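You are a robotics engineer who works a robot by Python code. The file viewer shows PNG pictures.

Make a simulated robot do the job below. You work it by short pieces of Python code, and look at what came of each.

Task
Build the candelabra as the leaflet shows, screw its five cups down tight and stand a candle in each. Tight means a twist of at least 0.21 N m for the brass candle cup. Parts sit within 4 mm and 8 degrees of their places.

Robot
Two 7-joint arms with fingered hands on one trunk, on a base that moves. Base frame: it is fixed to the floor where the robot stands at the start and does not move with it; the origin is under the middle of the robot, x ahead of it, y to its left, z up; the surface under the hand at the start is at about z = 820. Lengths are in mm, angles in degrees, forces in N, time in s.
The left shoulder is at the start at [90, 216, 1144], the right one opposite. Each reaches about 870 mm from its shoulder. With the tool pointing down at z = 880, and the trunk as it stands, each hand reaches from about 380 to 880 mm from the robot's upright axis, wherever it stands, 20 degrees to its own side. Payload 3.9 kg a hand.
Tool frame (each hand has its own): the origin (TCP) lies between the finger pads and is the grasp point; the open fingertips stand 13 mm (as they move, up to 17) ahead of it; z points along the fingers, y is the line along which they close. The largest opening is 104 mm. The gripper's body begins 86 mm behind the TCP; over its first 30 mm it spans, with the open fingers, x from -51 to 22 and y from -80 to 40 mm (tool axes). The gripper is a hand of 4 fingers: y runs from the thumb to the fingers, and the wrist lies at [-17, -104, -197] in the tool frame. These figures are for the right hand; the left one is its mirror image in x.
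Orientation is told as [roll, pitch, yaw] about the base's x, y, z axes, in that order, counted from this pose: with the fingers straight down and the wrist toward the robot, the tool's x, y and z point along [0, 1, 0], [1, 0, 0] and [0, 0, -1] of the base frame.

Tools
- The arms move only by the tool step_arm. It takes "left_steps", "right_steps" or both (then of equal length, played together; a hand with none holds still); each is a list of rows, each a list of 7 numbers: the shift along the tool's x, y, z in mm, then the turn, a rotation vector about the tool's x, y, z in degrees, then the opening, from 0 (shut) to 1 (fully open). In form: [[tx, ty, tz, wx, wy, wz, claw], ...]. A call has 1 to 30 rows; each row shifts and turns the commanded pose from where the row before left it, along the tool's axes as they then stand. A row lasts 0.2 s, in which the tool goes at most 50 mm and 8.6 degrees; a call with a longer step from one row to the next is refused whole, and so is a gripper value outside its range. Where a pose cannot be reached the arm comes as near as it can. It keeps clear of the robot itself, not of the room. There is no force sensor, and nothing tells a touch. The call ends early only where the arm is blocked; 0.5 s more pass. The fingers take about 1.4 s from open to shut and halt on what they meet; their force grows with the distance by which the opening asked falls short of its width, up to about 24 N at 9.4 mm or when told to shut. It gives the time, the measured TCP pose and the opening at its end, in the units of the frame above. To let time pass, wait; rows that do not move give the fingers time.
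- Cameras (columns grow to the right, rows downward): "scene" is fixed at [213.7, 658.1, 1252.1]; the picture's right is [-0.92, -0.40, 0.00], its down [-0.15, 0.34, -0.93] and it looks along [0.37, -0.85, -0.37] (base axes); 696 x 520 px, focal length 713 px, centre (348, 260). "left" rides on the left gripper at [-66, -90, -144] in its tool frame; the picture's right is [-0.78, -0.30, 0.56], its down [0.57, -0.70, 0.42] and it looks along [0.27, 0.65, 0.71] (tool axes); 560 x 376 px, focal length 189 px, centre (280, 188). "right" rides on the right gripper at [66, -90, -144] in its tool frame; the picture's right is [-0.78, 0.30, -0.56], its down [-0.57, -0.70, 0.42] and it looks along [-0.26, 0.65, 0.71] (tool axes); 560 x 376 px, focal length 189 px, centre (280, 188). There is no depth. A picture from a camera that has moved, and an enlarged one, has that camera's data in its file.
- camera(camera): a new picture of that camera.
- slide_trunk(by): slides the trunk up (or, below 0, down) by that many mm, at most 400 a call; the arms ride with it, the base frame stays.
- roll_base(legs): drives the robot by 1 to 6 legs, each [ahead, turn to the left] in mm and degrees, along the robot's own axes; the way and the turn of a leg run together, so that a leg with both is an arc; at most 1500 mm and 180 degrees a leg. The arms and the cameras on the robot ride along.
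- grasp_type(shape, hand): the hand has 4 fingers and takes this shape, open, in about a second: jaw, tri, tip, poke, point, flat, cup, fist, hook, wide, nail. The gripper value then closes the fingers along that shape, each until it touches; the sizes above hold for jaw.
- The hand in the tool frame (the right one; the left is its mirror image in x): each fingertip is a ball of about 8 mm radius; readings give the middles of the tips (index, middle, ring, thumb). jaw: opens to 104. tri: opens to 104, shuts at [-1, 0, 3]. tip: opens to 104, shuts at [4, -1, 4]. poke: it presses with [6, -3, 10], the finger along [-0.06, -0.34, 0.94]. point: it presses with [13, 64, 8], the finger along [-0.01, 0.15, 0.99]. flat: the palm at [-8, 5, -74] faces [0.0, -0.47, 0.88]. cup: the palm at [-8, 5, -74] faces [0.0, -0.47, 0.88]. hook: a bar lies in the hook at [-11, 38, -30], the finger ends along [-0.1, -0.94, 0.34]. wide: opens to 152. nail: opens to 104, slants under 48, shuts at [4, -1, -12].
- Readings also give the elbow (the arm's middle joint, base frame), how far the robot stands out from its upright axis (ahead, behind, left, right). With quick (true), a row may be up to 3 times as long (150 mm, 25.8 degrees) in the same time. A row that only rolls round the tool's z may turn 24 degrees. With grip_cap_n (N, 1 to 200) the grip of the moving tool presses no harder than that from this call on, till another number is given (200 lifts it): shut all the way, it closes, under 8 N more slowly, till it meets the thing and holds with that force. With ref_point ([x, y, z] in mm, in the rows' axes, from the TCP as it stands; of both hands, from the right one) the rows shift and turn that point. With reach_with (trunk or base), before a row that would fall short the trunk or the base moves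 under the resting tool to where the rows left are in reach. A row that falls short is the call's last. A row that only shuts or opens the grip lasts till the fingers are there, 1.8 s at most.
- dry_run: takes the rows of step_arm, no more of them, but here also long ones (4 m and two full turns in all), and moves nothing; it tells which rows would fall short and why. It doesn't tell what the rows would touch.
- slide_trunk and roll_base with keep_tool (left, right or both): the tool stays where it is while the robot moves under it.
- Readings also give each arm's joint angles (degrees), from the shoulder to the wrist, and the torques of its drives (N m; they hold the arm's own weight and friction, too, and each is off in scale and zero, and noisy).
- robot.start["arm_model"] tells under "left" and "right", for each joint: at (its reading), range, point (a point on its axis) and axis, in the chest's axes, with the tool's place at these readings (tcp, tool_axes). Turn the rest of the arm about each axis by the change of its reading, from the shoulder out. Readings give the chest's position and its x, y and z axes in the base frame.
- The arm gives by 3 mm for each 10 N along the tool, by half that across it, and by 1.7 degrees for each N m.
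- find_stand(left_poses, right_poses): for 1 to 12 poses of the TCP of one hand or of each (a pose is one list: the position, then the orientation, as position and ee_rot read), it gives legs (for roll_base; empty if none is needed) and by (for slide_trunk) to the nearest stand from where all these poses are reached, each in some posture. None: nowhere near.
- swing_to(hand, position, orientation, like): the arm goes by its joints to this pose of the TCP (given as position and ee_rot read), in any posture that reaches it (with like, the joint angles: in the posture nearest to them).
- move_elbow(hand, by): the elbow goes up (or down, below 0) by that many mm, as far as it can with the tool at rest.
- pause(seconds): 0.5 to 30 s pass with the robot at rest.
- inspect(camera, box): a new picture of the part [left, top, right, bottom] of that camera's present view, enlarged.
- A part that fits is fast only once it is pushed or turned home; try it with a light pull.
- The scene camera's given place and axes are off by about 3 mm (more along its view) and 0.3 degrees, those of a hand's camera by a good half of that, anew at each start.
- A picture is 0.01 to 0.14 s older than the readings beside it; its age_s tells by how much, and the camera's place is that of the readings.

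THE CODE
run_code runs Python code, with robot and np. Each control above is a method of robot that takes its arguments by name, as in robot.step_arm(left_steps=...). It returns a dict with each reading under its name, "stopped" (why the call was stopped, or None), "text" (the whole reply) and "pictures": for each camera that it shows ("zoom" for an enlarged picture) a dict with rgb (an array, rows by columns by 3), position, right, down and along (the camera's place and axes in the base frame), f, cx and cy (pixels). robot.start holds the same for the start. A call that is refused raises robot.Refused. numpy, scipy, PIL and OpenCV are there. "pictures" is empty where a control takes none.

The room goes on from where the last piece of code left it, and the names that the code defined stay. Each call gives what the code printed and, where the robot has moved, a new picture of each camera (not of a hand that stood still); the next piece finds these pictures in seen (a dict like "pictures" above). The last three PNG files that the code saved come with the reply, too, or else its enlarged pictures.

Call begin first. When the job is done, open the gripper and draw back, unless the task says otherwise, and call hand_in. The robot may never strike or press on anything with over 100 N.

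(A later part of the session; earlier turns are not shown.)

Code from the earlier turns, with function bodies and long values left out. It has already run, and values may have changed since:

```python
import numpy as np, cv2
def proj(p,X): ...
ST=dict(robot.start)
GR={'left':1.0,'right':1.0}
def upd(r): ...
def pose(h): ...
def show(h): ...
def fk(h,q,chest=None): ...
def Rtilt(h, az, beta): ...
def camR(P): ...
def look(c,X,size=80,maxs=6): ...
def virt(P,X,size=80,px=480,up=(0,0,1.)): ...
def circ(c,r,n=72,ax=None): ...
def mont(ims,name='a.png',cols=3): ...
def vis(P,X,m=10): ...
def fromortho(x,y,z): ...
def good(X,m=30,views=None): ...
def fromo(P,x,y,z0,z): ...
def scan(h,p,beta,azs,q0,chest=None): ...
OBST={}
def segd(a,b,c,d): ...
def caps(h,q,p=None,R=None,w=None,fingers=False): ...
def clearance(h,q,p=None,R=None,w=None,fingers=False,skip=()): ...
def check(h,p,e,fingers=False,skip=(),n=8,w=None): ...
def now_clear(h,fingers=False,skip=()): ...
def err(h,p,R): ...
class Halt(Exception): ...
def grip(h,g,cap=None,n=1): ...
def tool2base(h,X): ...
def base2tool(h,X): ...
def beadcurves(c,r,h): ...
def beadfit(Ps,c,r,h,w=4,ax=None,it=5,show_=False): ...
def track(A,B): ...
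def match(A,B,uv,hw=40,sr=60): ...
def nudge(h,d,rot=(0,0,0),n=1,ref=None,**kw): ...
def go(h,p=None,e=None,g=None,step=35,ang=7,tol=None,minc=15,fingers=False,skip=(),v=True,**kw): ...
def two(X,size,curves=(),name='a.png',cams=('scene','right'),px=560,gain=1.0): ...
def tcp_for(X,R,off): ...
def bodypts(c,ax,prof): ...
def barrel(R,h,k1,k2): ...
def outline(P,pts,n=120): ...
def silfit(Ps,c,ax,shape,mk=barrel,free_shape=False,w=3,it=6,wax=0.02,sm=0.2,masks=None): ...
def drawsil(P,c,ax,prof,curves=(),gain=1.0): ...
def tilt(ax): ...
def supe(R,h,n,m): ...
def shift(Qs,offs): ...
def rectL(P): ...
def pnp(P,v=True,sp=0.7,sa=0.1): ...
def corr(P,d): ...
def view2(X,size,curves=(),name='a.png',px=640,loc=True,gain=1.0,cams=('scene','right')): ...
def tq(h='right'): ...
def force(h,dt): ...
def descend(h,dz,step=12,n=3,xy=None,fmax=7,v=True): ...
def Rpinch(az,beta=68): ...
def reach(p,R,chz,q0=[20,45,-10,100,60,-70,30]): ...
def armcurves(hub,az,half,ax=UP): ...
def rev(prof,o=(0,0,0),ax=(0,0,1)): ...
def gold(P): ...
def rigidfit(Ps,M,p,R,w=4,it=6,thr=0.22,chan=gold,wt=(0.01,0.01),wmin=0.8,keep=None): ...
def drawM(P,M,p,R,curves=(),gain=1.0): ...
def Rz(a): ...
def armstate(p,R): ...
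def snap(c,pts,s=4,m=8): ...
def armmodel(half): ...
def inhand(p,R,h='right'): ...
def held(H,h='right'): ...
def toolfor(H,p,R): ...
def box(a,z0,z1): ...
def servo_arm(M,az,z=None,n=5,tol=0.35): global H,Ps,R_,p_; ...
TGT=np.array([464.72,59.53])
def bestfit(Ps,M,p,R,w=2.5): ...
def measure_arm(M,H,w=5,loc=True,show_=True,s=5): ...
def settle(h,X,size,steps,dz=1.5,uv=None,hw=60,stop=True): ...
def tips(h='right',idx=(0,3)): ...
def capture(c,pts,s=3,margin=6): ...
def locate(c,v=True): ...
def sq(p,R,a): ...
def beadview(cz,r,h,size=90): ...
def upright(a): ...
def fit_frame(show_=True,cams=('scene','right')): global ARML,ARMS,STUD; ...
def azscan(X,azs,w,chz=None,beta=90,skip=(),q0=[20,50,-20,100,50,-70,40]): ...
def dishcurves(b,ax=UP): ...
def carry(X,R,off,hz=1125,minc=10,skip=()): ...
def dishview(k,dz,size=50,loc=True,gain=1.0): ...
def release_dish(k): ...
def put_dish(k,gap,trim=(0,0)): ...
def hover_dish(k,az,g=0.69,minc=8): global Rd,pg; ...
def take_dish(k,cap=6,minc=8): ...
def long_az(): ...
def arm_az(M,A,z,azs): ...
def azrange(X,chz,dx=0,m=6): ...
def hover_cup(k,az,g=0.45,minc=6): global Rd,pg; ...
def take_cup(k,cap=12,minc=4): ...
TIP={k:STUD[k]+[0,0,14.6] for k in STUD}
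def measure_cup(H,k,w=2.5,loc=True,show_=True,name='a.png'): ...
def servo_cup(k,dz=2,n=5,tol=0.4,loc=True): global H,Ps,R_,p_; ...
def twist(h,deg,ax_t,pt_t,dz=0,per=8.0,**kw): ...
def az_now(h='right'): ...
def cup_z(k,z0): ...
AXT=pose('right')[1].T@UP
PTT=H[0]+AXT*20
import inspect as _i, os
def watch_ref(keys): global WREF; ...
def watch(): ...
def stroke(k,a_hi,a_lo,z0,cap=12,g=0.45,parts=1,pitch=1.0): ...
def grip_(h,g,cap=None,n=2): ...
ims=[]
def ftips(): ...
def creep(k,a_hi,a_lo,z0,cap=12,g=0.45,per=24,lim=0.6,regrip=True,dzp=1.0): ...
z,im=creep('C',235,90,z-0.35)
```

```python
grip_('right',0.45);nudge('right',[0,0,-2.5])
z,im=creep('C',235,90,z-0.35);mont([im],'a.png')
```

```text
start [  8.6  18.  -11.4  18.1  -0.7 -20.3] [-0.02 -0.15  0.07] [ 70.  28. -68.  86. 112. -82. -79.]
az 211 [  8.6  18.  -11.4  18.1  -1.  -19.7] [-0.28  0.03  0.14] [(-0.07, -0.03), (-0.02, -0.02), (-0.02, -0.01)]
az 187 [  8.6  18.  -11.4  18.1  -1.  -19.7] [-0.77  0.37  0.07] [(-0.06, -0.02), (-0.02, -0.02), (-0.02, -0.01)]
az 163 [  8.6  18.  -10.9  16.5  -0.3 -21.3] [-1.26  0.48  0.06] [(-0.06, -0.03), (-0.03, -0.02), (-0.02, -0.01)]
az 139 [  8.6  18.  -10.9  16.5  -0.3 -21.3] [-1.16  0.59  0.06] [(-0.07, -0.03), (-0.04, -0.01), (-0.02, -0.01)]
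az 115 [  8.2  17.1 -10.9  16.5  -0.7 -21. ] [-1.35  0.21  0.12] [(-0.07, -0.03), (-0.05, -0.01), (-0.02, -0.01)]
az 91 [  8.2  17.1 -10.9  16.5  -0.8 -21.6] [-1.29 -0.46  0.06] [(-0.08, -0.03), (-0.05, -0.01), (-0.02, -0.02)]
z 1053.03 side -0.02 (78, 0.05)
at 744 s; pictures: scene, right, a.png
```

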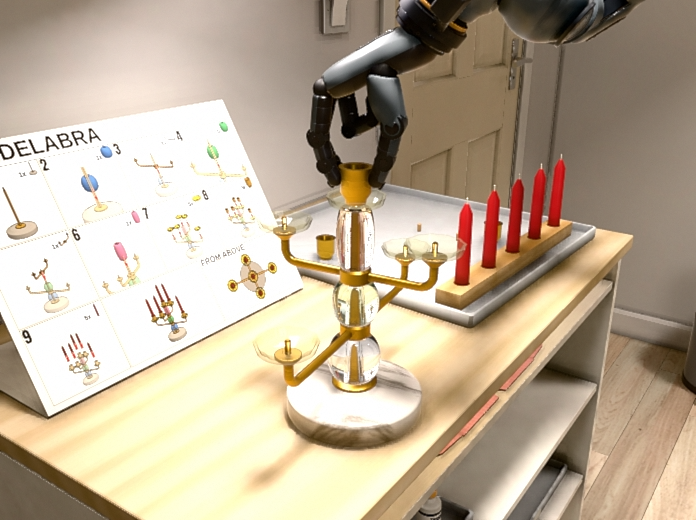

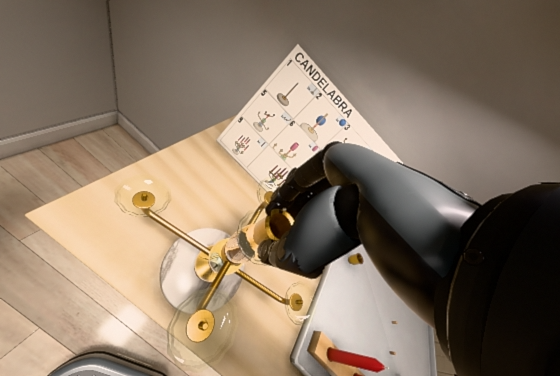

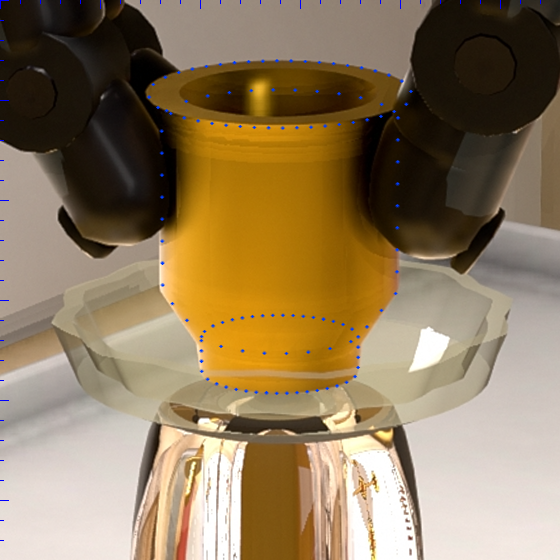

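```python
z,im=creep('C',235,90,z-0.2);mont([im],'a.png')
```

```text
start [  8.1  17.2 -10.7  18.   -0.4 -21.1] [-0.4  -0.01  0.07] [ 71.  29. -70.  85. 113. -81. -80.]
az 211 [  8.1  17.2 -10.7  18.   -0.4 -21.1] [-0.48  0.2   0.07] [(-0.08, -0.02), (-0.04, -0.02), (-0.02, -0.01)]
az 187 [  7.7  17.  -11.   17.1  -0.9 -20.8] [-0.97  0.64  0.  ] [(-0.08, -0.03), (-0.04, -0.01), (-0.02, -0.01)]
az 163 [  8.1  16.7 -11.6  18.2  -0.9 -20.8] [-1.14  0.43  0.08] [(-0.28, -0.09), (-0.12, 0.08), (0.03, -0.02)]
az 139 [  7.8  17.1 -11.1  16.6  -1.6 -22.2] [-1.52 -0.11  0.06] [(-0.49, -0.15), (-0.21, 0.16), (0.06, -0.05)]
az 115 [  7.9  17.1 -11.1  16.6  -1.3 -22.2] [-1.47 -0.61  0.1 ] [(-0.75, -0.23), (-0.31, 0.25), (0.16, -0.12)]
frame moved
z 1052.79 side -0.09 (89, 0.06)
at 757 s; pictures: scene, right, a.png
```

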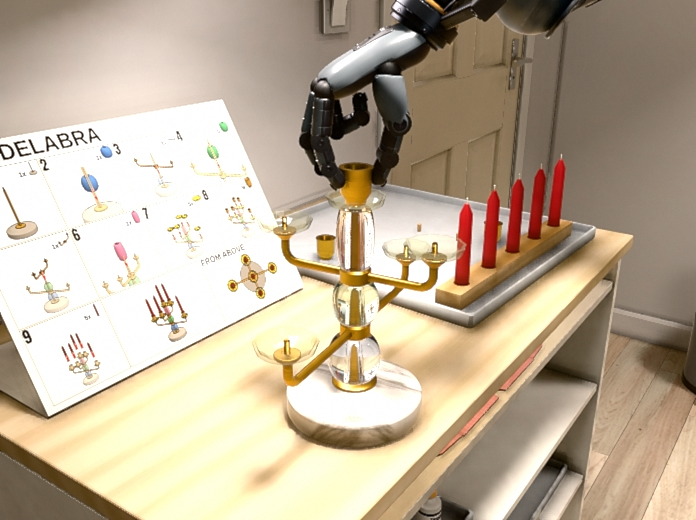

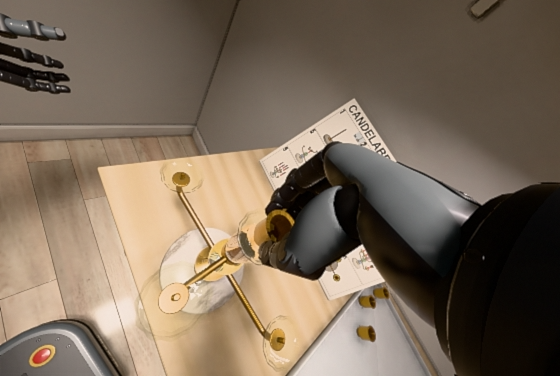

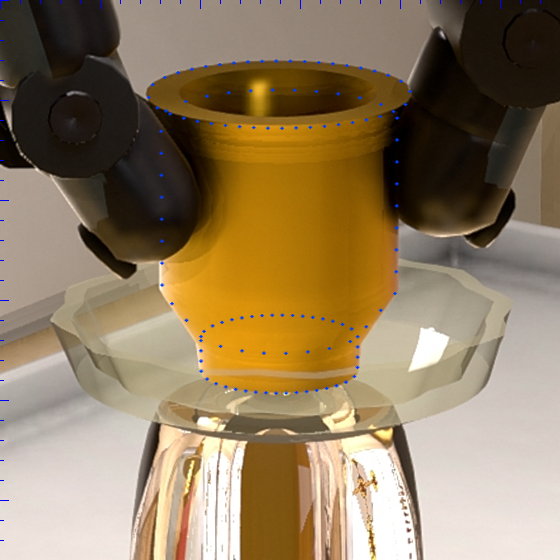

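```python
watch_ref(['L+','S-','S+'])
M0=virt(look('scene',[465,60,845],170),[465,60,845],170,500)
z,im=creep('C',200,120,1052.8,cap=200,per=12,lim=2.0,dzp=0.3)
M1=virt(look('scene',[465,60,845],170),[465,60,845],170,560)
mont([im,M1['rgb']],'a.png')
```

```text
start [  8.7  19.8 -11.6  19.   -0.7 -19.8] [-0.16  0.31  0.11] [ 71.  42. -75. 103. 105. -55. -45.]
az 188 [  8.1  18.2 -11.   17.4  -1.7 -19.2] [-0.61  0.98  0.09] [(-0.11, -0.0), (-0.03, 0.05), (0.02, -0.03)]
az 176 [  8.1  18.2 -11.   17.4  -1.7 -19.2] [-0.71  1.12  0.18] [(-0.27, -0.04), (-0.09, 0.11), (0.04, -0.06)]
az 165 [  8.1  18.2 -11.   17.4  -1.4 -19.1] [-1.08  0.94  0.23] [(-0.38, -0.08), (-0.13, 0.16), (0.06, -0.08)]
az 152 [  8.1  18.2 -11.   17.4  -1.4 -19.1] [-1.41  0.54  0.19] [(-0.43, -0.11), (-0.18, 0.19), (0.13, -0.13)]
az 140 [  8.1  18.2 -11.   17.4  -1.4 -20.2] [-1.77  0.52  0.26] [(-0.65, -0.17), (-0.28, 0.23), (0.18, -0.16)]
az 128 [  8.1  18.2 -11.   17.4  -1.4 -20.2] [-1.85  0.33  0.4 ] [(-0.82, -0.21), (-0.33, 0.33), (0.3, -0.21)]
az 120 [  8.1  18.2 -11.   17.4  -1.4 -20.2] [-1.88  0.14  0.36] [(-0.86, -0.23), (-0.37, 0.36), (0.34, -0.24)]
z 1052.63 side -0.20 (95, 0.1)
at 770 s; pictures: scene, right, a.png
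```

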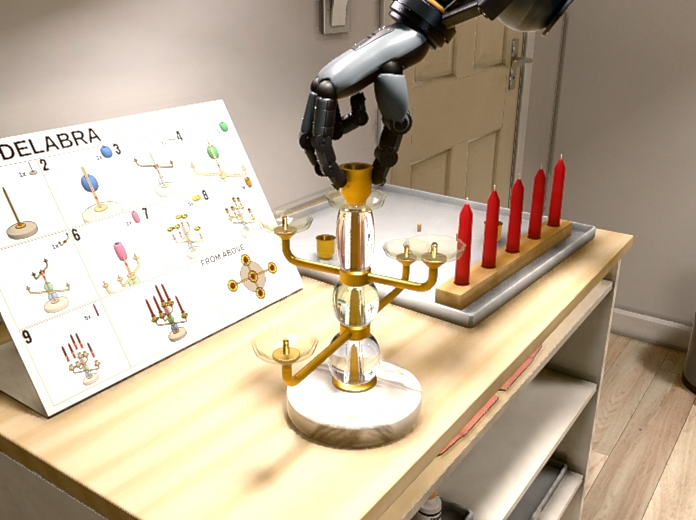

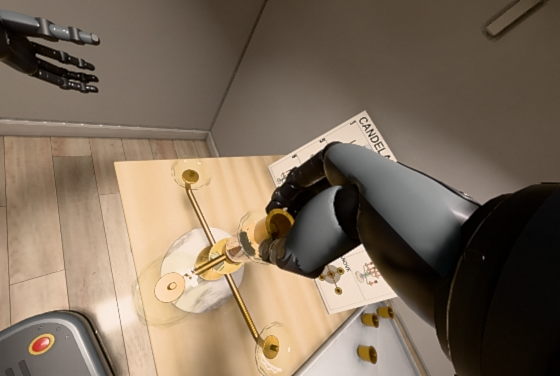

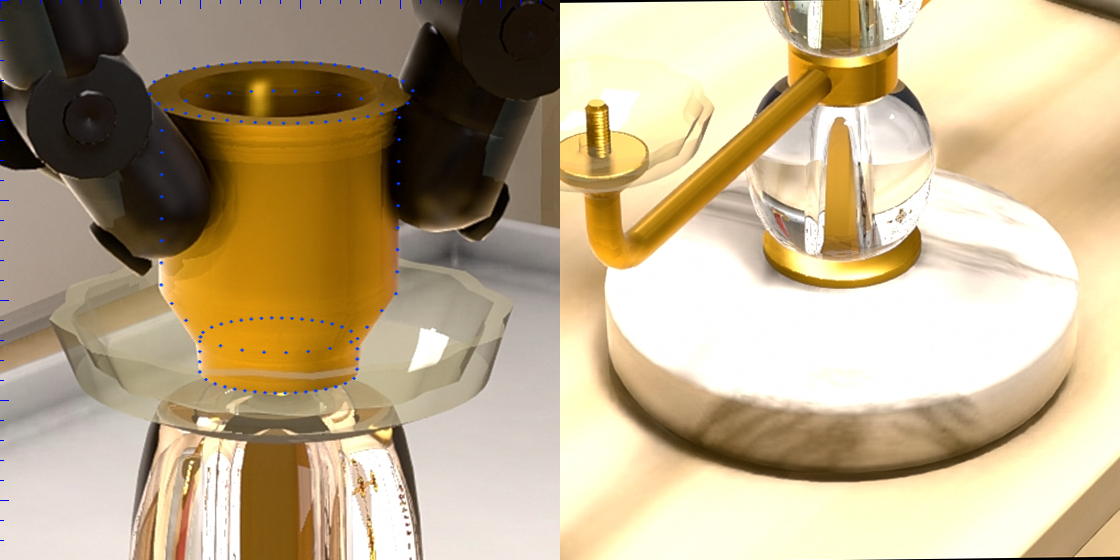

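```python
open('lib11.py','a').write('''
def lipview(k,z0):
    X=np.r_[TIP[k][:2],z0+20];return virt(look('scene',X,60),X,60,600)
def lipdiff(A,B):
    m,q=match(A['rgb'],B['rgb'],(300,150),50,70);m2,q2=match(A['rgb'],B['rgb'],(300,480),60,80)
    return 'lip',np.round(np.array(m)/10,3),round(float(q),3),'foot',np.round(np.array(m2)/10,3),round(float(q2),3)
''')
exec(open('lib11.py').read())
t0=tq();grip_('right',0.45);print(t0,tq(),force('right',t0-tq()).round(2))
LA=lipview('C',1052.7);print(watch())
z,im=creep('C',200,120,1052.7,cap=200,per=12,lim=2.0,dzp=0.3)
t0=tq();grip_('right',0.45);print(t0,tq(),force('right',t0-tq()).round(2))
LB=lipview('C',1052.7);print(lipdiff(LA,LB),watch())
mont([LA['rgb'],LB['rgb']],'a.png')
```

```text
[13.58  3.49 13.56  2.87 -1.88  0.14  0.36] [11.7   2.41 10.53  3.51 -1.13  0.27  0.14] [-3.42  1.07 -5.07 -0.21 -0.48  0.15]
{'L+': (-0.55, -0.16, 0.99), 'S-': (-0.3, 0.33, 1.0), 'S+': (0.25, -0.19, 0.99)}
start [  8.3  18.1 -11.3  18.1   0.  -20. ] [-0.3   0.38  0.03] [ 73.  42. -78. 103. 107. -53. -45.]
az 188 [  8.4  16.1 -11.3  18.1  -3.9 -19.7] [-0.65  0.97  0.05] [(-0.61, -0.14), (-0.3, 0.33), (0.26, -0.21)]
az 176 [  8.4  15.8 -11.3  18.1  -3.9 -19.7] [-1.28  1.12  0.17] [(-1.09, -0.35), (-0.65, 0.22), (0.2, -0.3)]
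az 165 [  8.4  15.8 -11.3  18.1  -3.6 -20.3] [-1.1   0.59  0.31] [(-1.04, -0.29), (-0.48, 0.49), (0.48, -0.33)]
az 152 [  7.4  12.3 -10.7  19.3   7.6 -14.6] [-1.4  -0.44 -0.03] [(-6.29, -3.7), (-4.35, -1.15), (-0.7, -1.73)]
frame moved
z 1054.33 side -3.36 (72, 0.09)
[13.58  6.18 12.45 -0.14 -1.4  -0.44 -0.03] [13.04  2.76 11.22  1.99 -0.75  0.47  0.08] [-1.82  5.55 -2.03 -0.48  0.45  0.47]
('lip', array([-2.  ,  0.12]), 0.99, 'foot', array([-2.02,  0.12]), 0.955) {'L+': (-6.14, -1.24, 0.98), 'S-': (-3.27, 1.59, 0.98), 'S+': (-0.07, -0.93, 0.99)}
at 782 s; pictures: scene, right, a.png
```

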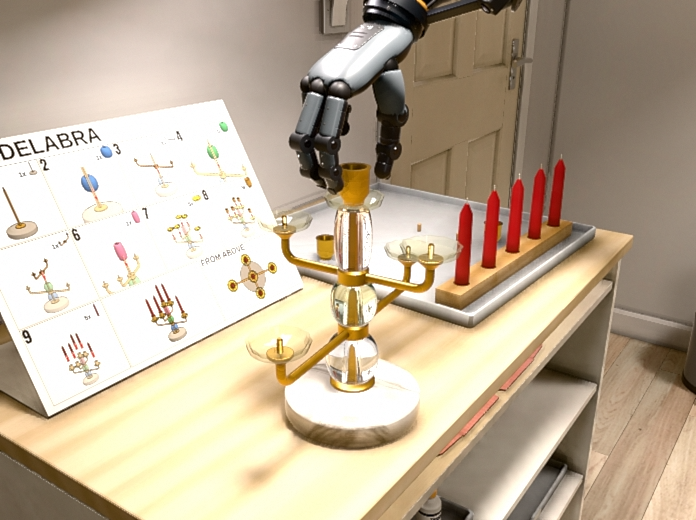

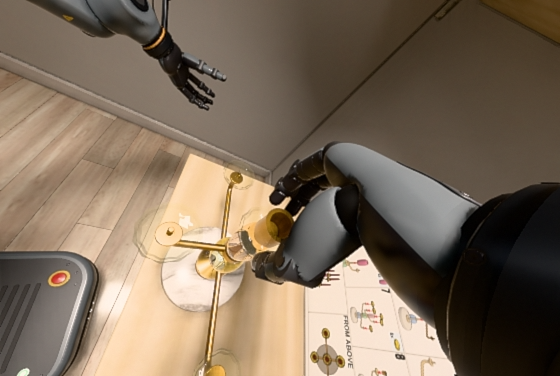

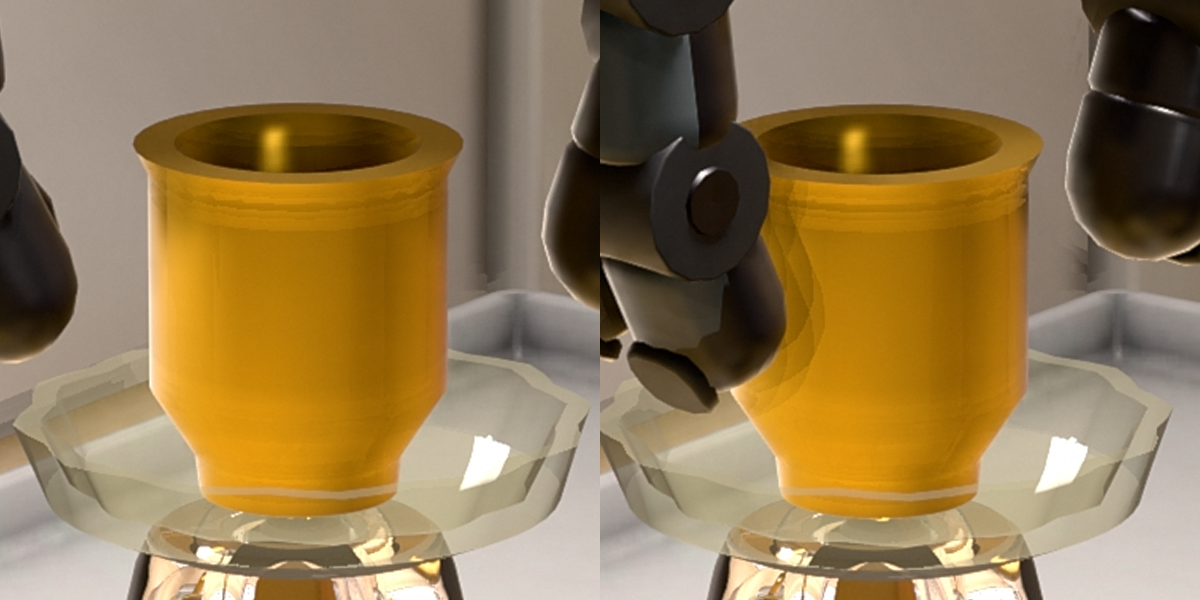

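```python
T=[]
for i in range(6):
    r=robot.camera(camera='scene');T.append(r.get('right_joint torques'))
print(T)
T=[]
for i in range(6):
    upd(robot.pause(seconds=0.5));T.append(tq())
print(np.array(T))
show('right')
mont([LB['rgb']],'a.png')
```

```text
[None, None, None, None, None, None]
[[12.77  2.85 11.06  1.92 -0.79  0.53  0.1 ]
 [12.8   3.22 11.25  2.01 -0.77  0.49  0.06]
 [12.93  3.29 11.39  1.91 -0.77  0.53  0.1 ]
 [12.99  3.33 11.26  1.94 -0.79  0.54  0.07]
 [12.82  3.09 11.08  2.12 -0.78  0.49  0.06]
 [12.75  3.   11.13  2.07 -0.78  0.52  0.08]]
right [ 464.8   60.3 1081.7] [ 0.9 -0.2 61.9] w 47.4 q [ 68.4  49.7 -85.3 121.3  50.4 -43.5  37. ] elb [ 331.5 -372.1 1348.3] t 785.0
at 785 s; pictures: scene, a.png
```

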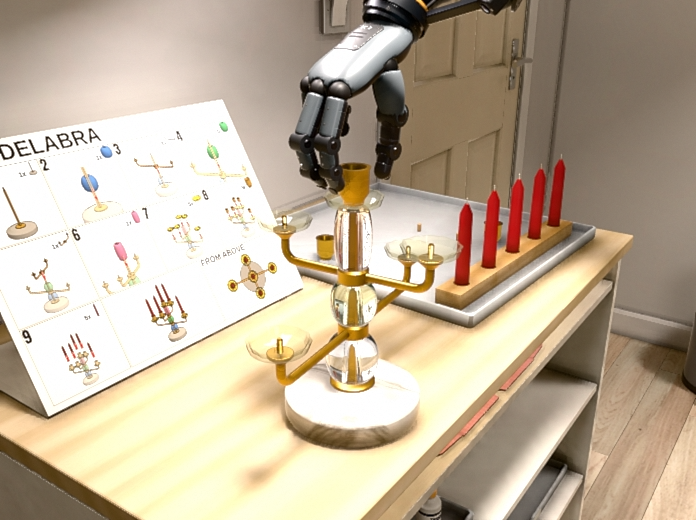

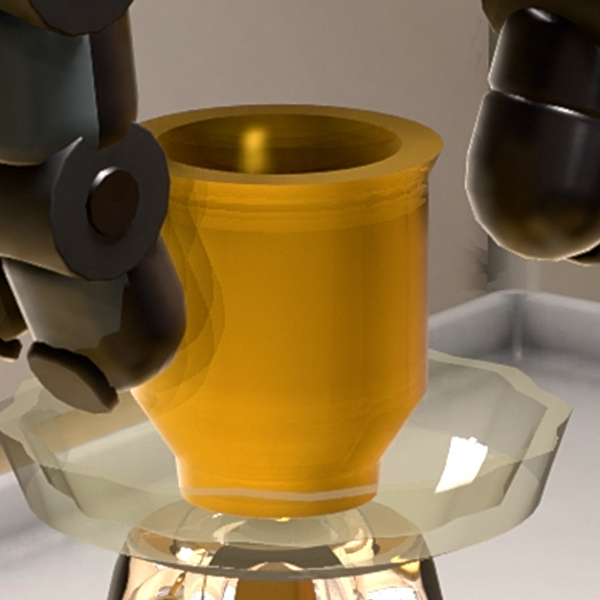

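```python
twist('right',165-az_now(),AXT,PTT,0)
H=inhand(np.array([466.5,60.3,1052.7]),np.eye(3));p_,R_,Ps=measure_cup(H,'C')
print('old axis',TGT,'tool axis pt',tool2base('right',PTT),'cup in tool',base2tool('right',p_+[0,0,23.5]))
```

```text
cup [ 466.46   61.   1052.71] tilt [-0.16 -0.97] (119, 0.15) off [  1.74   1.47 -10.69]
old axis [464.72  59.53] tool axis pt [ 465.52   59.84 1074.73] cup in tool [-1.67  1.66  5.47]
at 786 s; pictures: scene, right, a.png
```

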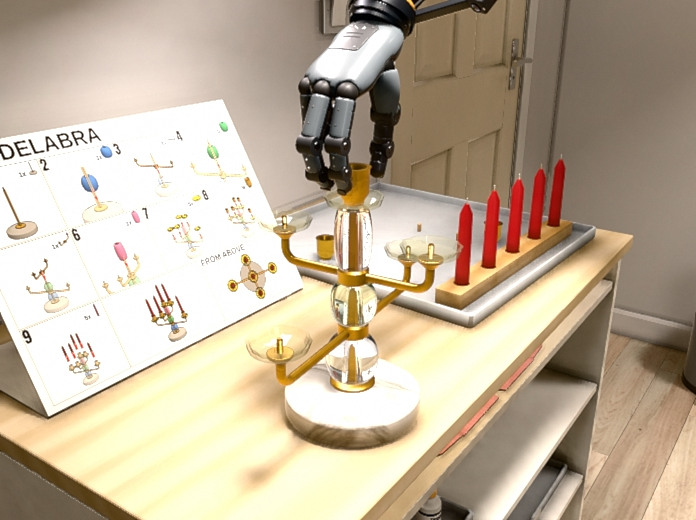

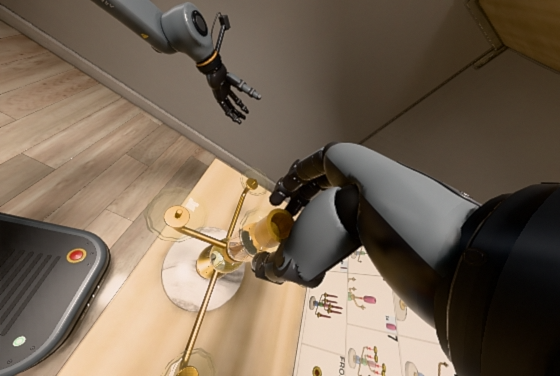

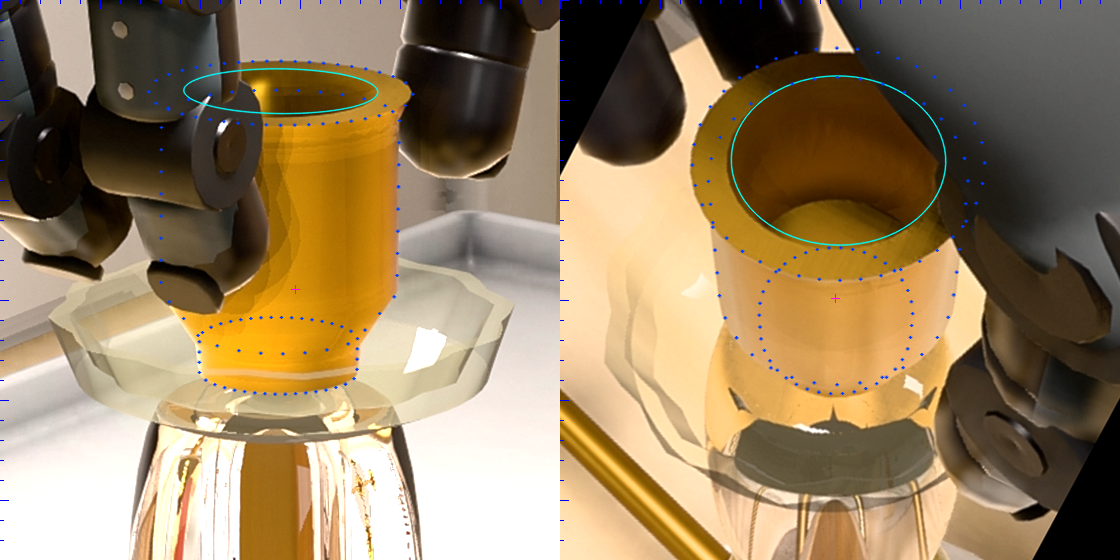

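```python
TGT=np.array([466.4,60.75]);TIP['C']=np.r_[TGT,1063.4]
nudge('right',[1.5,1.1,0])
open('lib11.py','a').write('''
def jac():
    a,b,pts,axs=fk('right',ST['right_joint angles'])
    return np.array([np.r_[np.cross(axs[i],(a-pts[i])/1000),axs[i]] for i in range(7)])
def wrench(dt):
    "force (N) and twist about the vertical (N m) that the hand exerts, from a change of the joint torques"
    J=jac();sg=np.array([.5,.5,.4,.3,.06,.06,.025]);pri=np.array([10,10,10,.04,.04,2])
    A=np.vstack([J/sg[:,None],np.diag(1/pri)]);b=np.r_[np.array(dt)/sg,np.zeros(6)]
    x=np.linalg.lstsq(A,b,rcond=None)[0];return x[:3].round(1),round(float(x[5]),3)
def free_run(a_hi,n,per):
    twist('right',a_hi-az_now(),AXT,PTT,0,per=8);B=[]
    for i in range(n):
        twist('right',-per,AXT,PTT,0,per=6);B.append(tq())
    twist('right',n*per,AXT,PTT,0,per=8);return np.array(B)
def toplook(k,z0,px=400):
    X=np.r_[TIP[k][:2],z0+36.4];return look('right',X,45)
''')
exec(open('lib11.py').read())
B=free_run(190,8,6);print(B)
B2=free_run(190,8,6);print(B2-B)
print(np.round(ST['right_joint angles']))
P=toplook('C',1052.7);Q=virt(P,np.r_[TGT,1089.1],40,600);g=Q['rgb'].astype(float).mean(2);hp=cv2.GaussianBlur(g,(0,0),1.5)-cv2.GaussianBlur(g,(0,0),8)
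mont([Q['rgb'],np.repeat(np.clip(128+hp*40,0,255).astype(np.uint8)[...,None],3,2)],'a.png')
```

```text
[[14.41  3.92 11.37  1.01 -0.46  0.67  0.12]
 [13.8   4.15 11.54  0.93 -0.54  0.65  0.03]
 [13.19  4.03 11.31  0.81 -0.62  0.7   0.05]
 [13.09  3.65 11.26  0.72 -0.55  0.71  0.03]
 [12.93  3.76 11.32  1.4  -0.77  0.65  0.1 ]
 [12.79  2.98 11.41  1.33 -0.8   0.46  0.09]
 [12.48  3.12 11.18  1.95 -0.87  0.42  0.11]
 [12.62  2.44 11.08  2.35 -0.91  0.36  0.1 ]]
[[-0.67  0.25 -0.09 -0.86  0.02 -0.05 -0.01]
 [-0.03 -0.7   0.08 -0.93  0.16 -0.11  0.02]
 [ 0.43  0.5  -0.2  -0.36  0.    0.01  0.06]
 [ 0.12 -0.35 -0.25 -0.37 -0.11  0.    0.06]
 [ 0.37  0.28  0.29 -0.54  0.06 -0.09  0.02]
 [ 0.06  0.   -0.15 -0.02  0.    0.01  0.03]
 [ 0.3  -0.44  0.07 -0.69  0.01 -0.03 -0.01]
 [-0.25  0.37  0.13 -0.86 -0.03 -0.04  0.03]]
[ 82.  45. -89. 108. 106. -39. -33.]
at 801 s; pictures: scene, right, a.png
```

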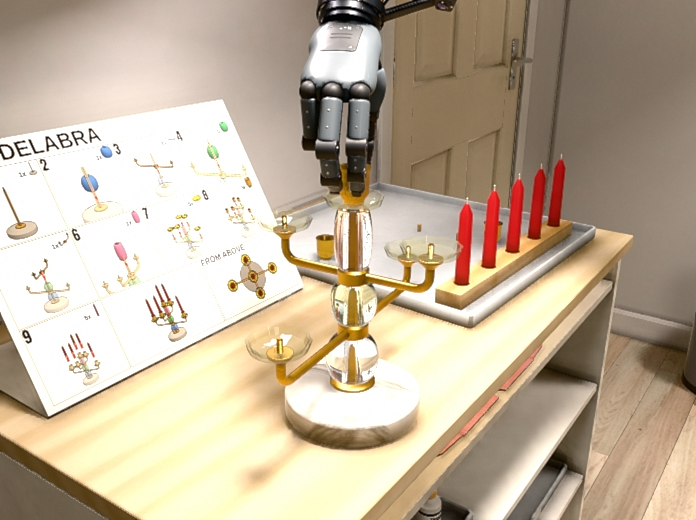

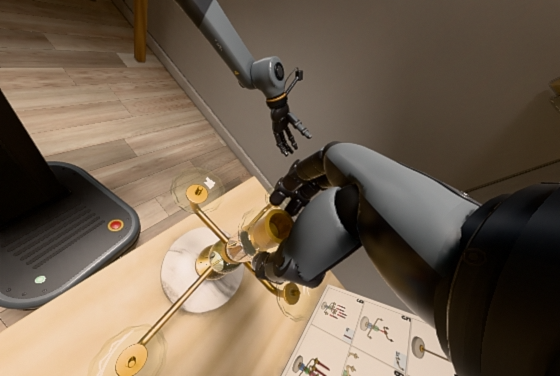

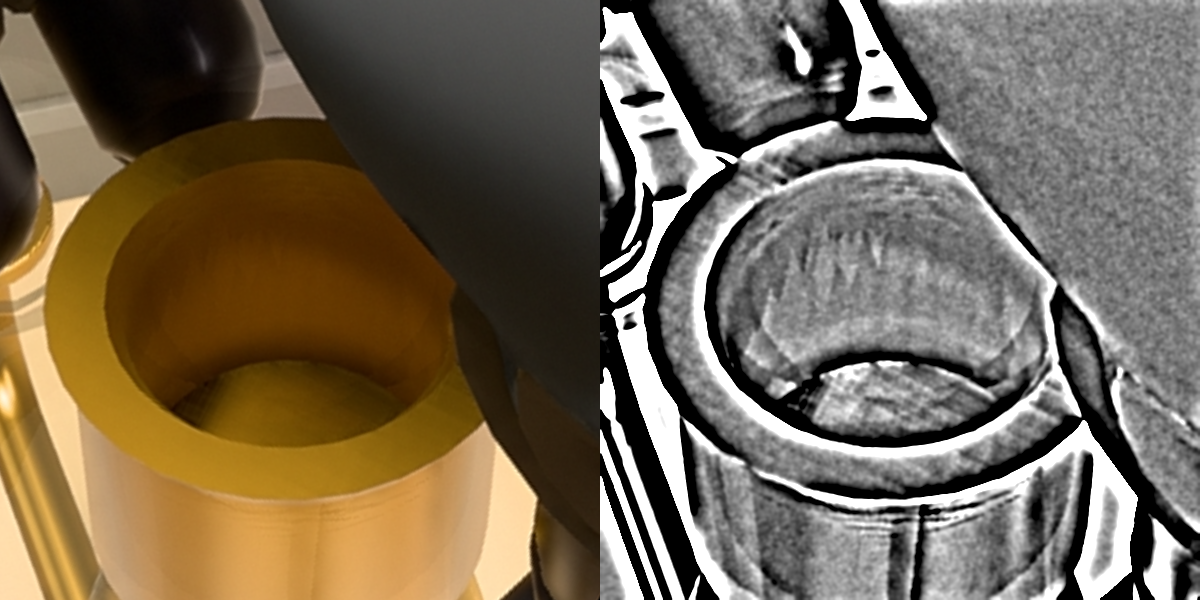

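```python
open('lib11.py','a').write('''
def cup_angle(k,z0,ret=False):
    "direction (mod 180) of the brushed streaks on the cup's lip, in the base frame"
    c=np.r_[TIP[k][:2],z0+36.4];P=look('right',c,45)
    t=np.arange(-20,20,0.1);Yg,Xg=np.meshgrid(t,t)
    def rect(c):
        uv=proj(P,np.stack([c[0]+Xg,c[1]+Yg,np.full_like(Xg,c[2])],-1)).astype(np.float32)-0.5
        return cv2.remap(P['rgb'],uv[...,0],uv[...,1],cv2.INTER_CUBIC).astype(np.float32)
    I=rect(c);r=np.hypot(Xg,Yg)
    lip=((I[...,1]>0.66*I[...,0])&(I[...,2]<0.35*I[...,1])&(I[...,0]>50)).astype(np.float32)
    ring=((r>12.2)&(r<16.2)).astype(np.float32)
    m=cv2.matchTemplate(np.pad(lip,30),ring,cv2.TM_CCORR);j,i=np.unravel_index(m.argmax(),m.shape)
    c=c+[(j-30)*0.1,(i-30)*0.1,0];I=rect(c)
    lip=((I[...,1]>0.66*I[...,0])&(I[...,2]<0.35*I[...,1])&(I[...,0]>50))&(r>12.3)&(r<16.2)
    M=cv2.erode(lip.astype(np.uint8),np.ones((9,9),np.uint8)).astype(np.float32)
    g=np.log(I[...,0]+I[...,1]+10);bl=lambda a,s:cv2.GaussianBlur(a,(0,0),s)
    hp=np.clip((g-bl(g*M,7)/(bl(M,7)+1e-6))*M,-0.03,0.03);sel=M>0;x=Xg[sel];y=Yg[sel];v=hp[sel];sc=[]
    A=np.arange(0,180,1.0)
    for a in np.radians(A):
        n=-x*np.sin(a)+y*np.cos(a);l=x*np.cos(a)+y*np.sin(a);b=((n+20)/0.2).astype(int)*2+(l>0)
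        s=np.bincount(b,v,420);cn=np.bincount(b,None,420);sc.append((s**2/np.maximum(cn,1)).sum())
    sc=np.array(sc);i=sc.argmax();out=(A[i],round(float(sc[i]/np.median(sc)),1))
    return (out,np.repeat(np.clip(128+hp*5000,0,255).astype(np.uint8)[...,None],3,2)) if ret else out
def load_run(k,z0,B,per=6,cap=200,mz=0.45,lim=1.2,ang=True):
    a0=cup_angle(k,z0);w0=watch();grip_('right',0,cap);f0=ftips();print('cup',a0,'tips',f0[:,:2].ravel())
    for i in range(len(B)):
        twist('right',-per,AXT,PTT,0,per=6);F,M=wrench(tq()-B[i]);w=watch();mv=max(abs(w[j][0]-w0[j][0]) for j in w);f=ftips()
        print('az %.0f'%az_now(),'F',F,'Mz',M,'d7 %.2f'%(tq()-B[i])[6],f[:,:2].ravel(),cup_angle(k,z0) if ang else '','mv %.2f'%mv)
        if mv>lim or abs(M)>mz or abs(f[2,0]-f0[2,0])>4.5: print('stop');break
''')
exec(open('lib11.py').read())
watch_ref(['L+','S-','S+'])
o,imh=cup_angle('C',1052.7,True);print(o)
load_run('C',1052.7,(B+B2)/2)
grip_('right',0.45);o,imh2=cup_angle('C',1052.7,True);print(o,watch())
mont([imh,imh2],'a.png')
```

```text
(np.float64(119.0), 2.0)
cup (np.float64(121.0), 2.0) tips [  8.5  19.1 -11.   18.8   0.5 -19.9]
az 184 F [ 0.7 -0.3  0.8] Mz 0.084 d7 -0.09 [  7.7  17.8 -11.   18.8  -0.8 -20.3] (np.float64(113.0), 1.4) mv 0.02
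az 178 F [2.4 0.3 1.8] Mz -0.213 d7 0.11 [  7.7  17.8 -11.   18.8  -2.8 -18.4] (np.float64(60.0), 1.4) mv 0.03
az 172 F [3.7 1.8 0.8] Mz -0.239 d7 0.11 [  7.9  17.7 -11.   18.8  -2.4 -19. ] (np.float64(52.0), 1.5) mv 0.19
az 166 F [ 2.8 -0.4  3.4] Mz -0.337 d7 0.21 [  8.6  17.2 -11.   18.8  -3.1 -19.2] (np.float64(54.0), 1.6) mv 0.33
az 160 F [ 3.8 -0.1  0.3] Mz -0.371 d7 0.19 [  8.6  17.2 -11.   18.8  -2.3 -18.9] (np.float64(90.0), 1.3) mv 0.50
az 154 F [ 4.5 -2.   2. ] Mz -0.268 d7 0.07 [  8.   15.6 -11.   18.8   5.2 -17.8] (np.float64(7.0), 1.5) mv 0.63
stop
(np.float64(2.0), 2.1) {'L+': (-0.22, -0.14, 0.98), 'S-': (-0.17, 0.15, 0.99), 'S+': (0.07, -0.1, 0.99)}
at 809 s; pictures: scene, right, a.png
```

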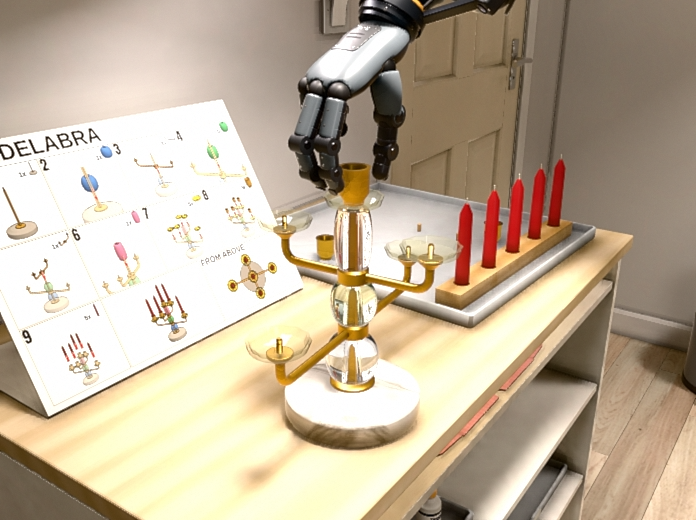

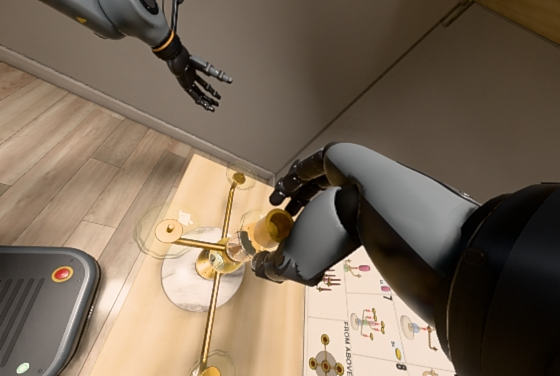

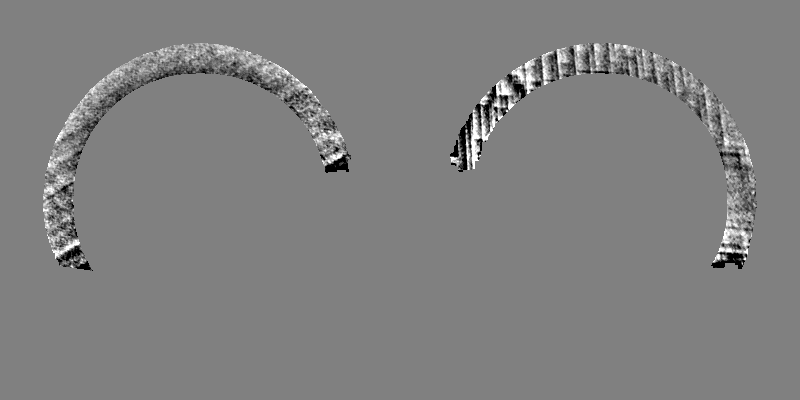

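```python
go('right',pose('right')[0]+[0,0,68],step=15,minc=None)
OBST['cupC']=(np.r_[TGT,1060],np.r_[TGT,1080],17)
go('right',[500,10,1150],Rtilt('right',115,90),fingers=True,minc=10)
fit_frame()
for k in OBST: print(k,OBST[k])
```

```text
right [ 465.3   62.1 1149.4] err [ 0.6 -1.5  0.3] [0. 0. 0.] w 46.8 q [ 90  55 -95 125  65 -36  39] clear 118 palm dishC
right [ 499.4    9.5 1149.1] err [0.6 0.5 0.9] [-0.3 -0.3  0.2] w 46.8 q [ 82  57 -92 129  42 -60  81] clear 65 thumb cupC
hub [466.03  60.62 927.4 ] az 83.7 tilt [ 0.1  -0.03] (438, 0.1)
hub [466.24  60.94 987.53] az 173.6 tilt [-0.44 -1.34] (406, 0.15)
{'L+': array([480.33, 189.82, 953.24]), 'L-': array([451.82, -68.61, 953.15]), 'S-': array([ 385.55,   69.37, 1012.91]), 'S+': array([ 546.54,   51.31, 1013.73]), 'C': array([ 466.4 ,   60.75, 1048.8 ])}
cand0 (array([ 430.47, -251.66,  840.  ]), array([ 430.47, -251.66,  968.83]), 11)
cand1 (array([ 410.24, -329.3 ,  840.  ]), array([ 410.24, -329.3 ,  969.19]), 11)
cand2 (array([ 390.02, -406.95,  840.  ]), array([ 390.02, -406.95,  969.55]), 11)
cand3 (array([ 369.79, -484.59,  840.  ]), array([ 369.79, -484.59,  969.92]), 11)
cand4 (array([ 349.56, -562.24,  840.  ]), array([ 349.56, -562.24,  970.28]), 11)
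stem ([464.6, 59.5, 850], [464.6, 59.5, 1060], 6)
leaf0 (array([760.8, 192.7, 822. ]), array([ 893.4,  162.7, 1088. ]), 4)
leaf1 (array([751.4 , 157.  , 822.18]), array([ 884.  ,  127.  , 1088.18]), 4)
leaf2 (array([742.  , 121.3 , 822.36]), array([ 874.6 ,   91.3 , 1088.36]), 4)
leaf3 (array([732.6 ,  85.6 , 822.55]), array([ 865.2 ,   55.6 , 1088.55]), 4)
leaf4 (array([723.2 ,  49.9 , 822.73]), array([ 855.8 ,   19.9 , 1088.73]), 4)
leaf5 (array([713.8 ,  14.2 , 822.91]), array([ 846.4 ,  -15.8 , 1088.91]), 4)
leaf6 (array([704.4 , -21.5 , 823.09]), array([ 837.  ,  -51.5 , 1089.09]), 4)
leaf7 (array([695.  , -57.2 , 823.27]), array([ 827.6 ,  -87.2 , 1089.27]), 4)
leaf8 (array([685.6 , -92.9 , 823.45]), array([ 818.2 , -122.9 , 1089.45]), 4)
leaf9 (array([ 676.2 , -128.6 ,  823.64]), array([ 808.8 , -158.6 , 1089.64]), 4)
leaf10 (array([ 666.8 , -164.3 ,  823.82]), array([ 799.4 , -194.3 , 1089.82]), 4)
leaf11 (array([ 657.4, -200. ,  824. ]), array([ 790., -230., 1090.]), 4)
L1 (array([462.28, 189.53, 919.4 ]), array([462.28, 189.53, 959.4 ]), 12)
L-1 (array([467.04, -70.43, 919.38]), array([467.04, -70.43, 959.38]), 12)
barL (array([462.28, 189.53, 919.4 ]), array([467.04, -70.43, 919.38]), 5)
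S1 (array([383.71,  66.29, 979.14]), array([ 383.71,   66.29, 1019.14]), 12)
S-1 (array([545.24,  53.9 , 980.12]), array([ 545.24,   53.9 , 1020.12]), 12)
barS (array([383.71,  66.29, 979.14]), array([545.24,  53.9 , 980.12]), 5)
pink ([464.7, 59.5, 880], [464.7, 59.5, 1035], 20)
c1 (array([ 812.19, -327.68,  838.44]), array([ 812.19, -327.68,  855.44]), 17.5)
c2 (array([ 742.62, -290.08,  838.23]), array([ 742.62, -290.08,  855.23]), 17.5)
c3 (array([ 673.44, -316.  ,  838.4 ]), array([ 673.44, -316.  ,  855.4 ]), 17.5)
c5 (array([ 442.58, -500.14,  838.8 ]), array([ 442.58, -500.14,  855.8 ]), 17.5)
dishL+ (array([472.47, 189.25, 959.23]), array([472.47, 189.25, 959.33]), 29)
dishL- (array([456.03, -70.23, 959.44]), array([456.03, -70.23, 959.54]), 29)
dishS- (array([ 383.74,   64.52, 1019.34]), array([ 383.74,   64.52, 1019.44]), 29)
dishS+ (array([ 545.43,   54.56, 1019.38]), array([ 545.43,   54.56, 1019.48]), 29)
dishC (array([ 464.72,   59.53, 1054.8 ]), array([ 464.72,   59.53, 1054.9 ]), 29)
cupC (array([ 466.4 ,   60.75, 1060.  ]), array([ 466.4 ,   60.75, 1080.  ]), 17)
at 812 s; pictures: scene, right, a.png
```

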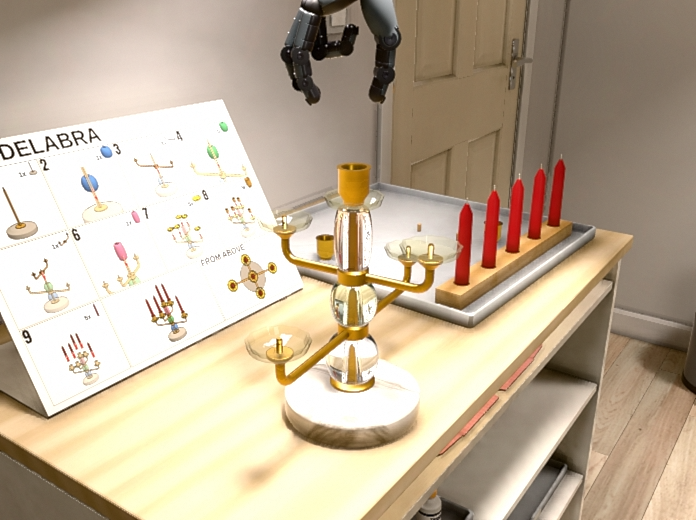

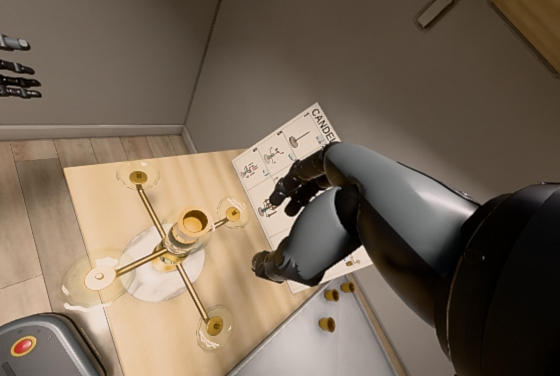

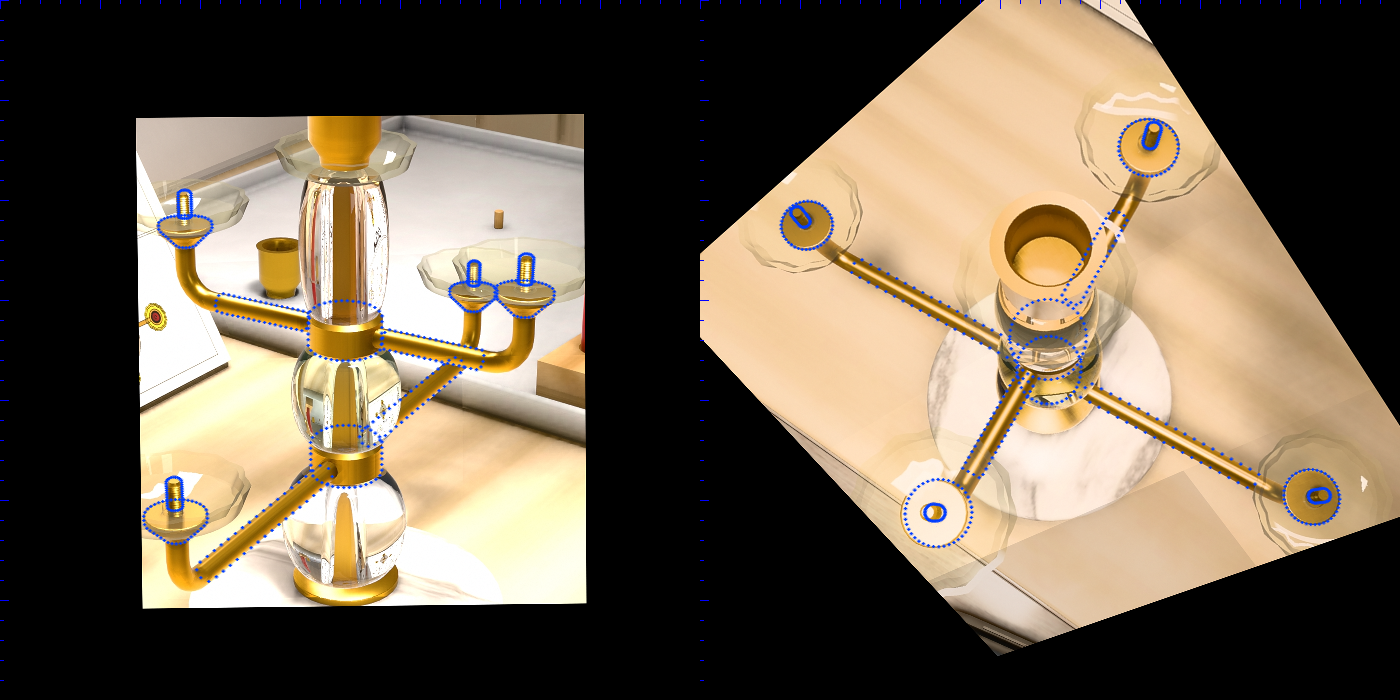

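```python
open('lib11.py','a').write('''
def marble_side(P,c,az):
    A,Z=np.meshgrid(np.radians(az),np.arange(845,826,-0.5))
    uv=proj(P,np.stack([c[0]+72*np.cos(A),c[1]+72*np.sin(A),Z],-1)).astype(np.float32)-0.5
    return cv2.remap(P['rgb'],uv[...,0],uv[...,1],cv2.INTER_CUBIC)
def marble_turn(c=None):
    c=TGT if c is None else c
    P=look('scene',[c[0],c[1],845],170);az=np.arange(60,170,0.1)
    a=marble_side(M0,(464.72,59.53),az);b=marble_side(P,c,az)
    f=lambda im:(lambda g:cv2.GaussianBlur(g,(0,0),sigmaX=5,sigmaY=1)-cv2.GaussianBlur(g,(0,0),sigmaX=60,sigmaY=6))(im.astype(np.float32).mean(2))
    m=cv2.matchTemplate(f(b),f(a)[6:-6,300:800],cv2.TM_CCOEFF_NORMED);j,i=np.unravel_index(m.argmax(),m.shape)
    return (i-300)*0.1,j-6,m.max(),np.vstack([a,b])
def sync():
    for k in STUD:
        TIP[k]=STUD[k]+[0,0,14.6];OBST['dish'+k]=(STUD[k]+[0,0,6],STUD[k]+[0,0,6.1],29)
        if 'cup'+k in OBST: OBST['cup'+k]=(STUD[k]+[0,0,12],STUD[k]+[0,0,31],17)
    for n,k in [('L1','L+'),('L-1','L-'),('S1','S-'),('S-1','S+')]: OBST[n]=(STUD[k]-[0,0,34],STUD[k]+[0,0,6],12)
    OBST['barL']=(STUD['L+']-[0,0,34],STUD['L-']-[0,0,34],5);OBST['barS']=(STUD['S+']-[0,0,34],STUD['S-']-[0,0,34],5)
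''')
exec(open('lib11.py').read());sync()
o=marble_turn();print(o[:3]);mont([cv2.resize(o[3],None,fx=1,fy=3)],'a.png')
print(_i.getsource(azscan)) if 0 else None
import inspect
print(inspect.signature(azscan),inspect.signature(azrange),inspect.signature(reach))
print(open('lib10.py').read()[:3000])
```

```text
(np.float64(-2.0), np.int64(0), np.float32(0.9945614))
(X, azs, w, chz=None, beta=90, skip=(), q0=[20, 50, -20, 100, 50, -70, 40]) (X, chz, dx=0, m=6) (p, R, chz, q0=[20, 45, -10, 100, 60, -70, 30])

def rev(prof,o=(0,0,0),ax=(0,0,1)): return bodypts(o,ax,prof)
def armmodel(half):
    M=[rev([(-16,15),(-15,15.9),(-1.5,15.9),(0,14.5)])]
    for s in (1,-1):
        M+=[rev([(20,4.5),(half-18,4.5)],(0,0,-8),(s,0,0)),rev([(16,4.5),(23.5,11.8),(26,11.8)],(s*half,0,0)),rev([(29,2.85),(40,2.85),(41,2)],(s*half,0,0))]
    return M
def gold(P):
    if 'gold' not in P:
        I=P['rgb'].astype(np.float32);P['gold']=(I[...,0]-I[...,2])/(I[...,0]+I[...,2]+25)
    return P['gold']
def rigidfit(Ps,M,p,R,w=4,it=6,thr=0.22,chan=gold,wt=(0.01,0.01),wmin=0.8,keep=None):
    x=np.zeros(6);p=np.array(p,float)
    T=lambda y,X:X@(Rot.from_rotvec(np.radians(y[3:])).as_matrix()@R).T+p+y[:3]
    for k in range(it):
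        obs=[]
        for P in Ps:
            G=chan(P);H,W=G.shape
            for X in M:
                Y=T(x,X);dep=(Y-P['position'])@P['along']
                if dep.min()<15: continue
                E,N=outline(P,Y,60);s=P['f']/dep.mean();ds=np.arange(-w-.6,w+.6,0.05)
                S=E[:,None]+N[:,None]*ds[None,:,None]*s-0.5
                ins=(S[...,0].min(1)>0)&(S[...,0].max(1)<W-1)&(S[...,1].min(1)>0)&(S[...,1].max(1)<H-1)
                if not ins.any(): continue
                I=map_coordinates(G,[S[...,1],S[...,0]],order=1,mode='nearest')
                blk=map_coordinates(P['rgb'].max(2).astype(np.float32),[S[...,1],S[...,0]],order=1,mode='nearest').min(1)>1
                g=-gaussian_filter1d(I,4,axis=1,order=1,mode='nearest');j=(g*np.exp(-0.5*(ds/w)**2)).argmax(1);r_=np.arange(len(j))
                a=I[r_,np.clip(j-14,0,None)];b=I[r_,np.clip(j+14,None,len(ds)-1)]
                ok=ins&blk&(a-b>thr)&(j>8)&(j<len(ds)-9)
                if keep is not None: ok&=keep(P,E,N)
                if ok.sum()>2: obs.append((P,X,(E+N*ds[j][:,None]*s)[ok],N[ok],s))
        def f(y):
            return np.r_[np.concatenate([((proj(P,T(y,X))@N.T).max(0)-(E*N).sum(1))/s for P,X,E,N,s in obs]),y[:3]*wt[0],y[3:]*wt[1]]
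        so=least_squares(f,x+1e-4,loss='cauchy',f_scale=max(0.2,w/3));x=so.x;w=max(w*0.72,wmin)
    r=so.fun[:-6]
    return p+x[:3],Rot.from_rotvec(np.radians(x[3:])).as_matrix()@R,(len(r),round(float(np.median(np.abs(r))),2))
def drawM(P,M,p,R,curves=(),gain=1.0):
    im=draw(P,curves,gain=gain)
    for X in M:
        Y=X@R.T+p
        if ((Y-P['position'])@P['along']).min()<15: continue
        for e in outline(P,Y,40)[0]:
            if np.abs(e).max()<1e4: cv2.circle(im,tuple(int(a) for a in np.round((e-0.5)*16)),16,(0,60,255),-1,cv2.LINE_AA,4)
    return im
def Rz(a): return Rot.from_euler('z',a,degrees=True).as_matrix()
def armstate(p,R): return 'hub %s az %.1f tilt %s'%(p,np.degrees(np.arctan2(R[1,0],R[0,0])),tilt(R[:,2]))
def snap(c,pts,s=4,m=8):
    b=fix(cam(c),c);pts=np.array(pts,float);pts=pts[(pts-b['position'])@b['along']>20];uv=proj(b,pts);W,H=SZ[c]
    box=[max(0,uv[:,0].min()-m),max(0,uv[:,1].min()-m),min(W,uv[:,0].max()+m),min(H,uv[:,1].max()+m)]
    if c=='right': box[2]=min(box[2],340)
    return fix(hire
at 812 s; pictures: a.png
```

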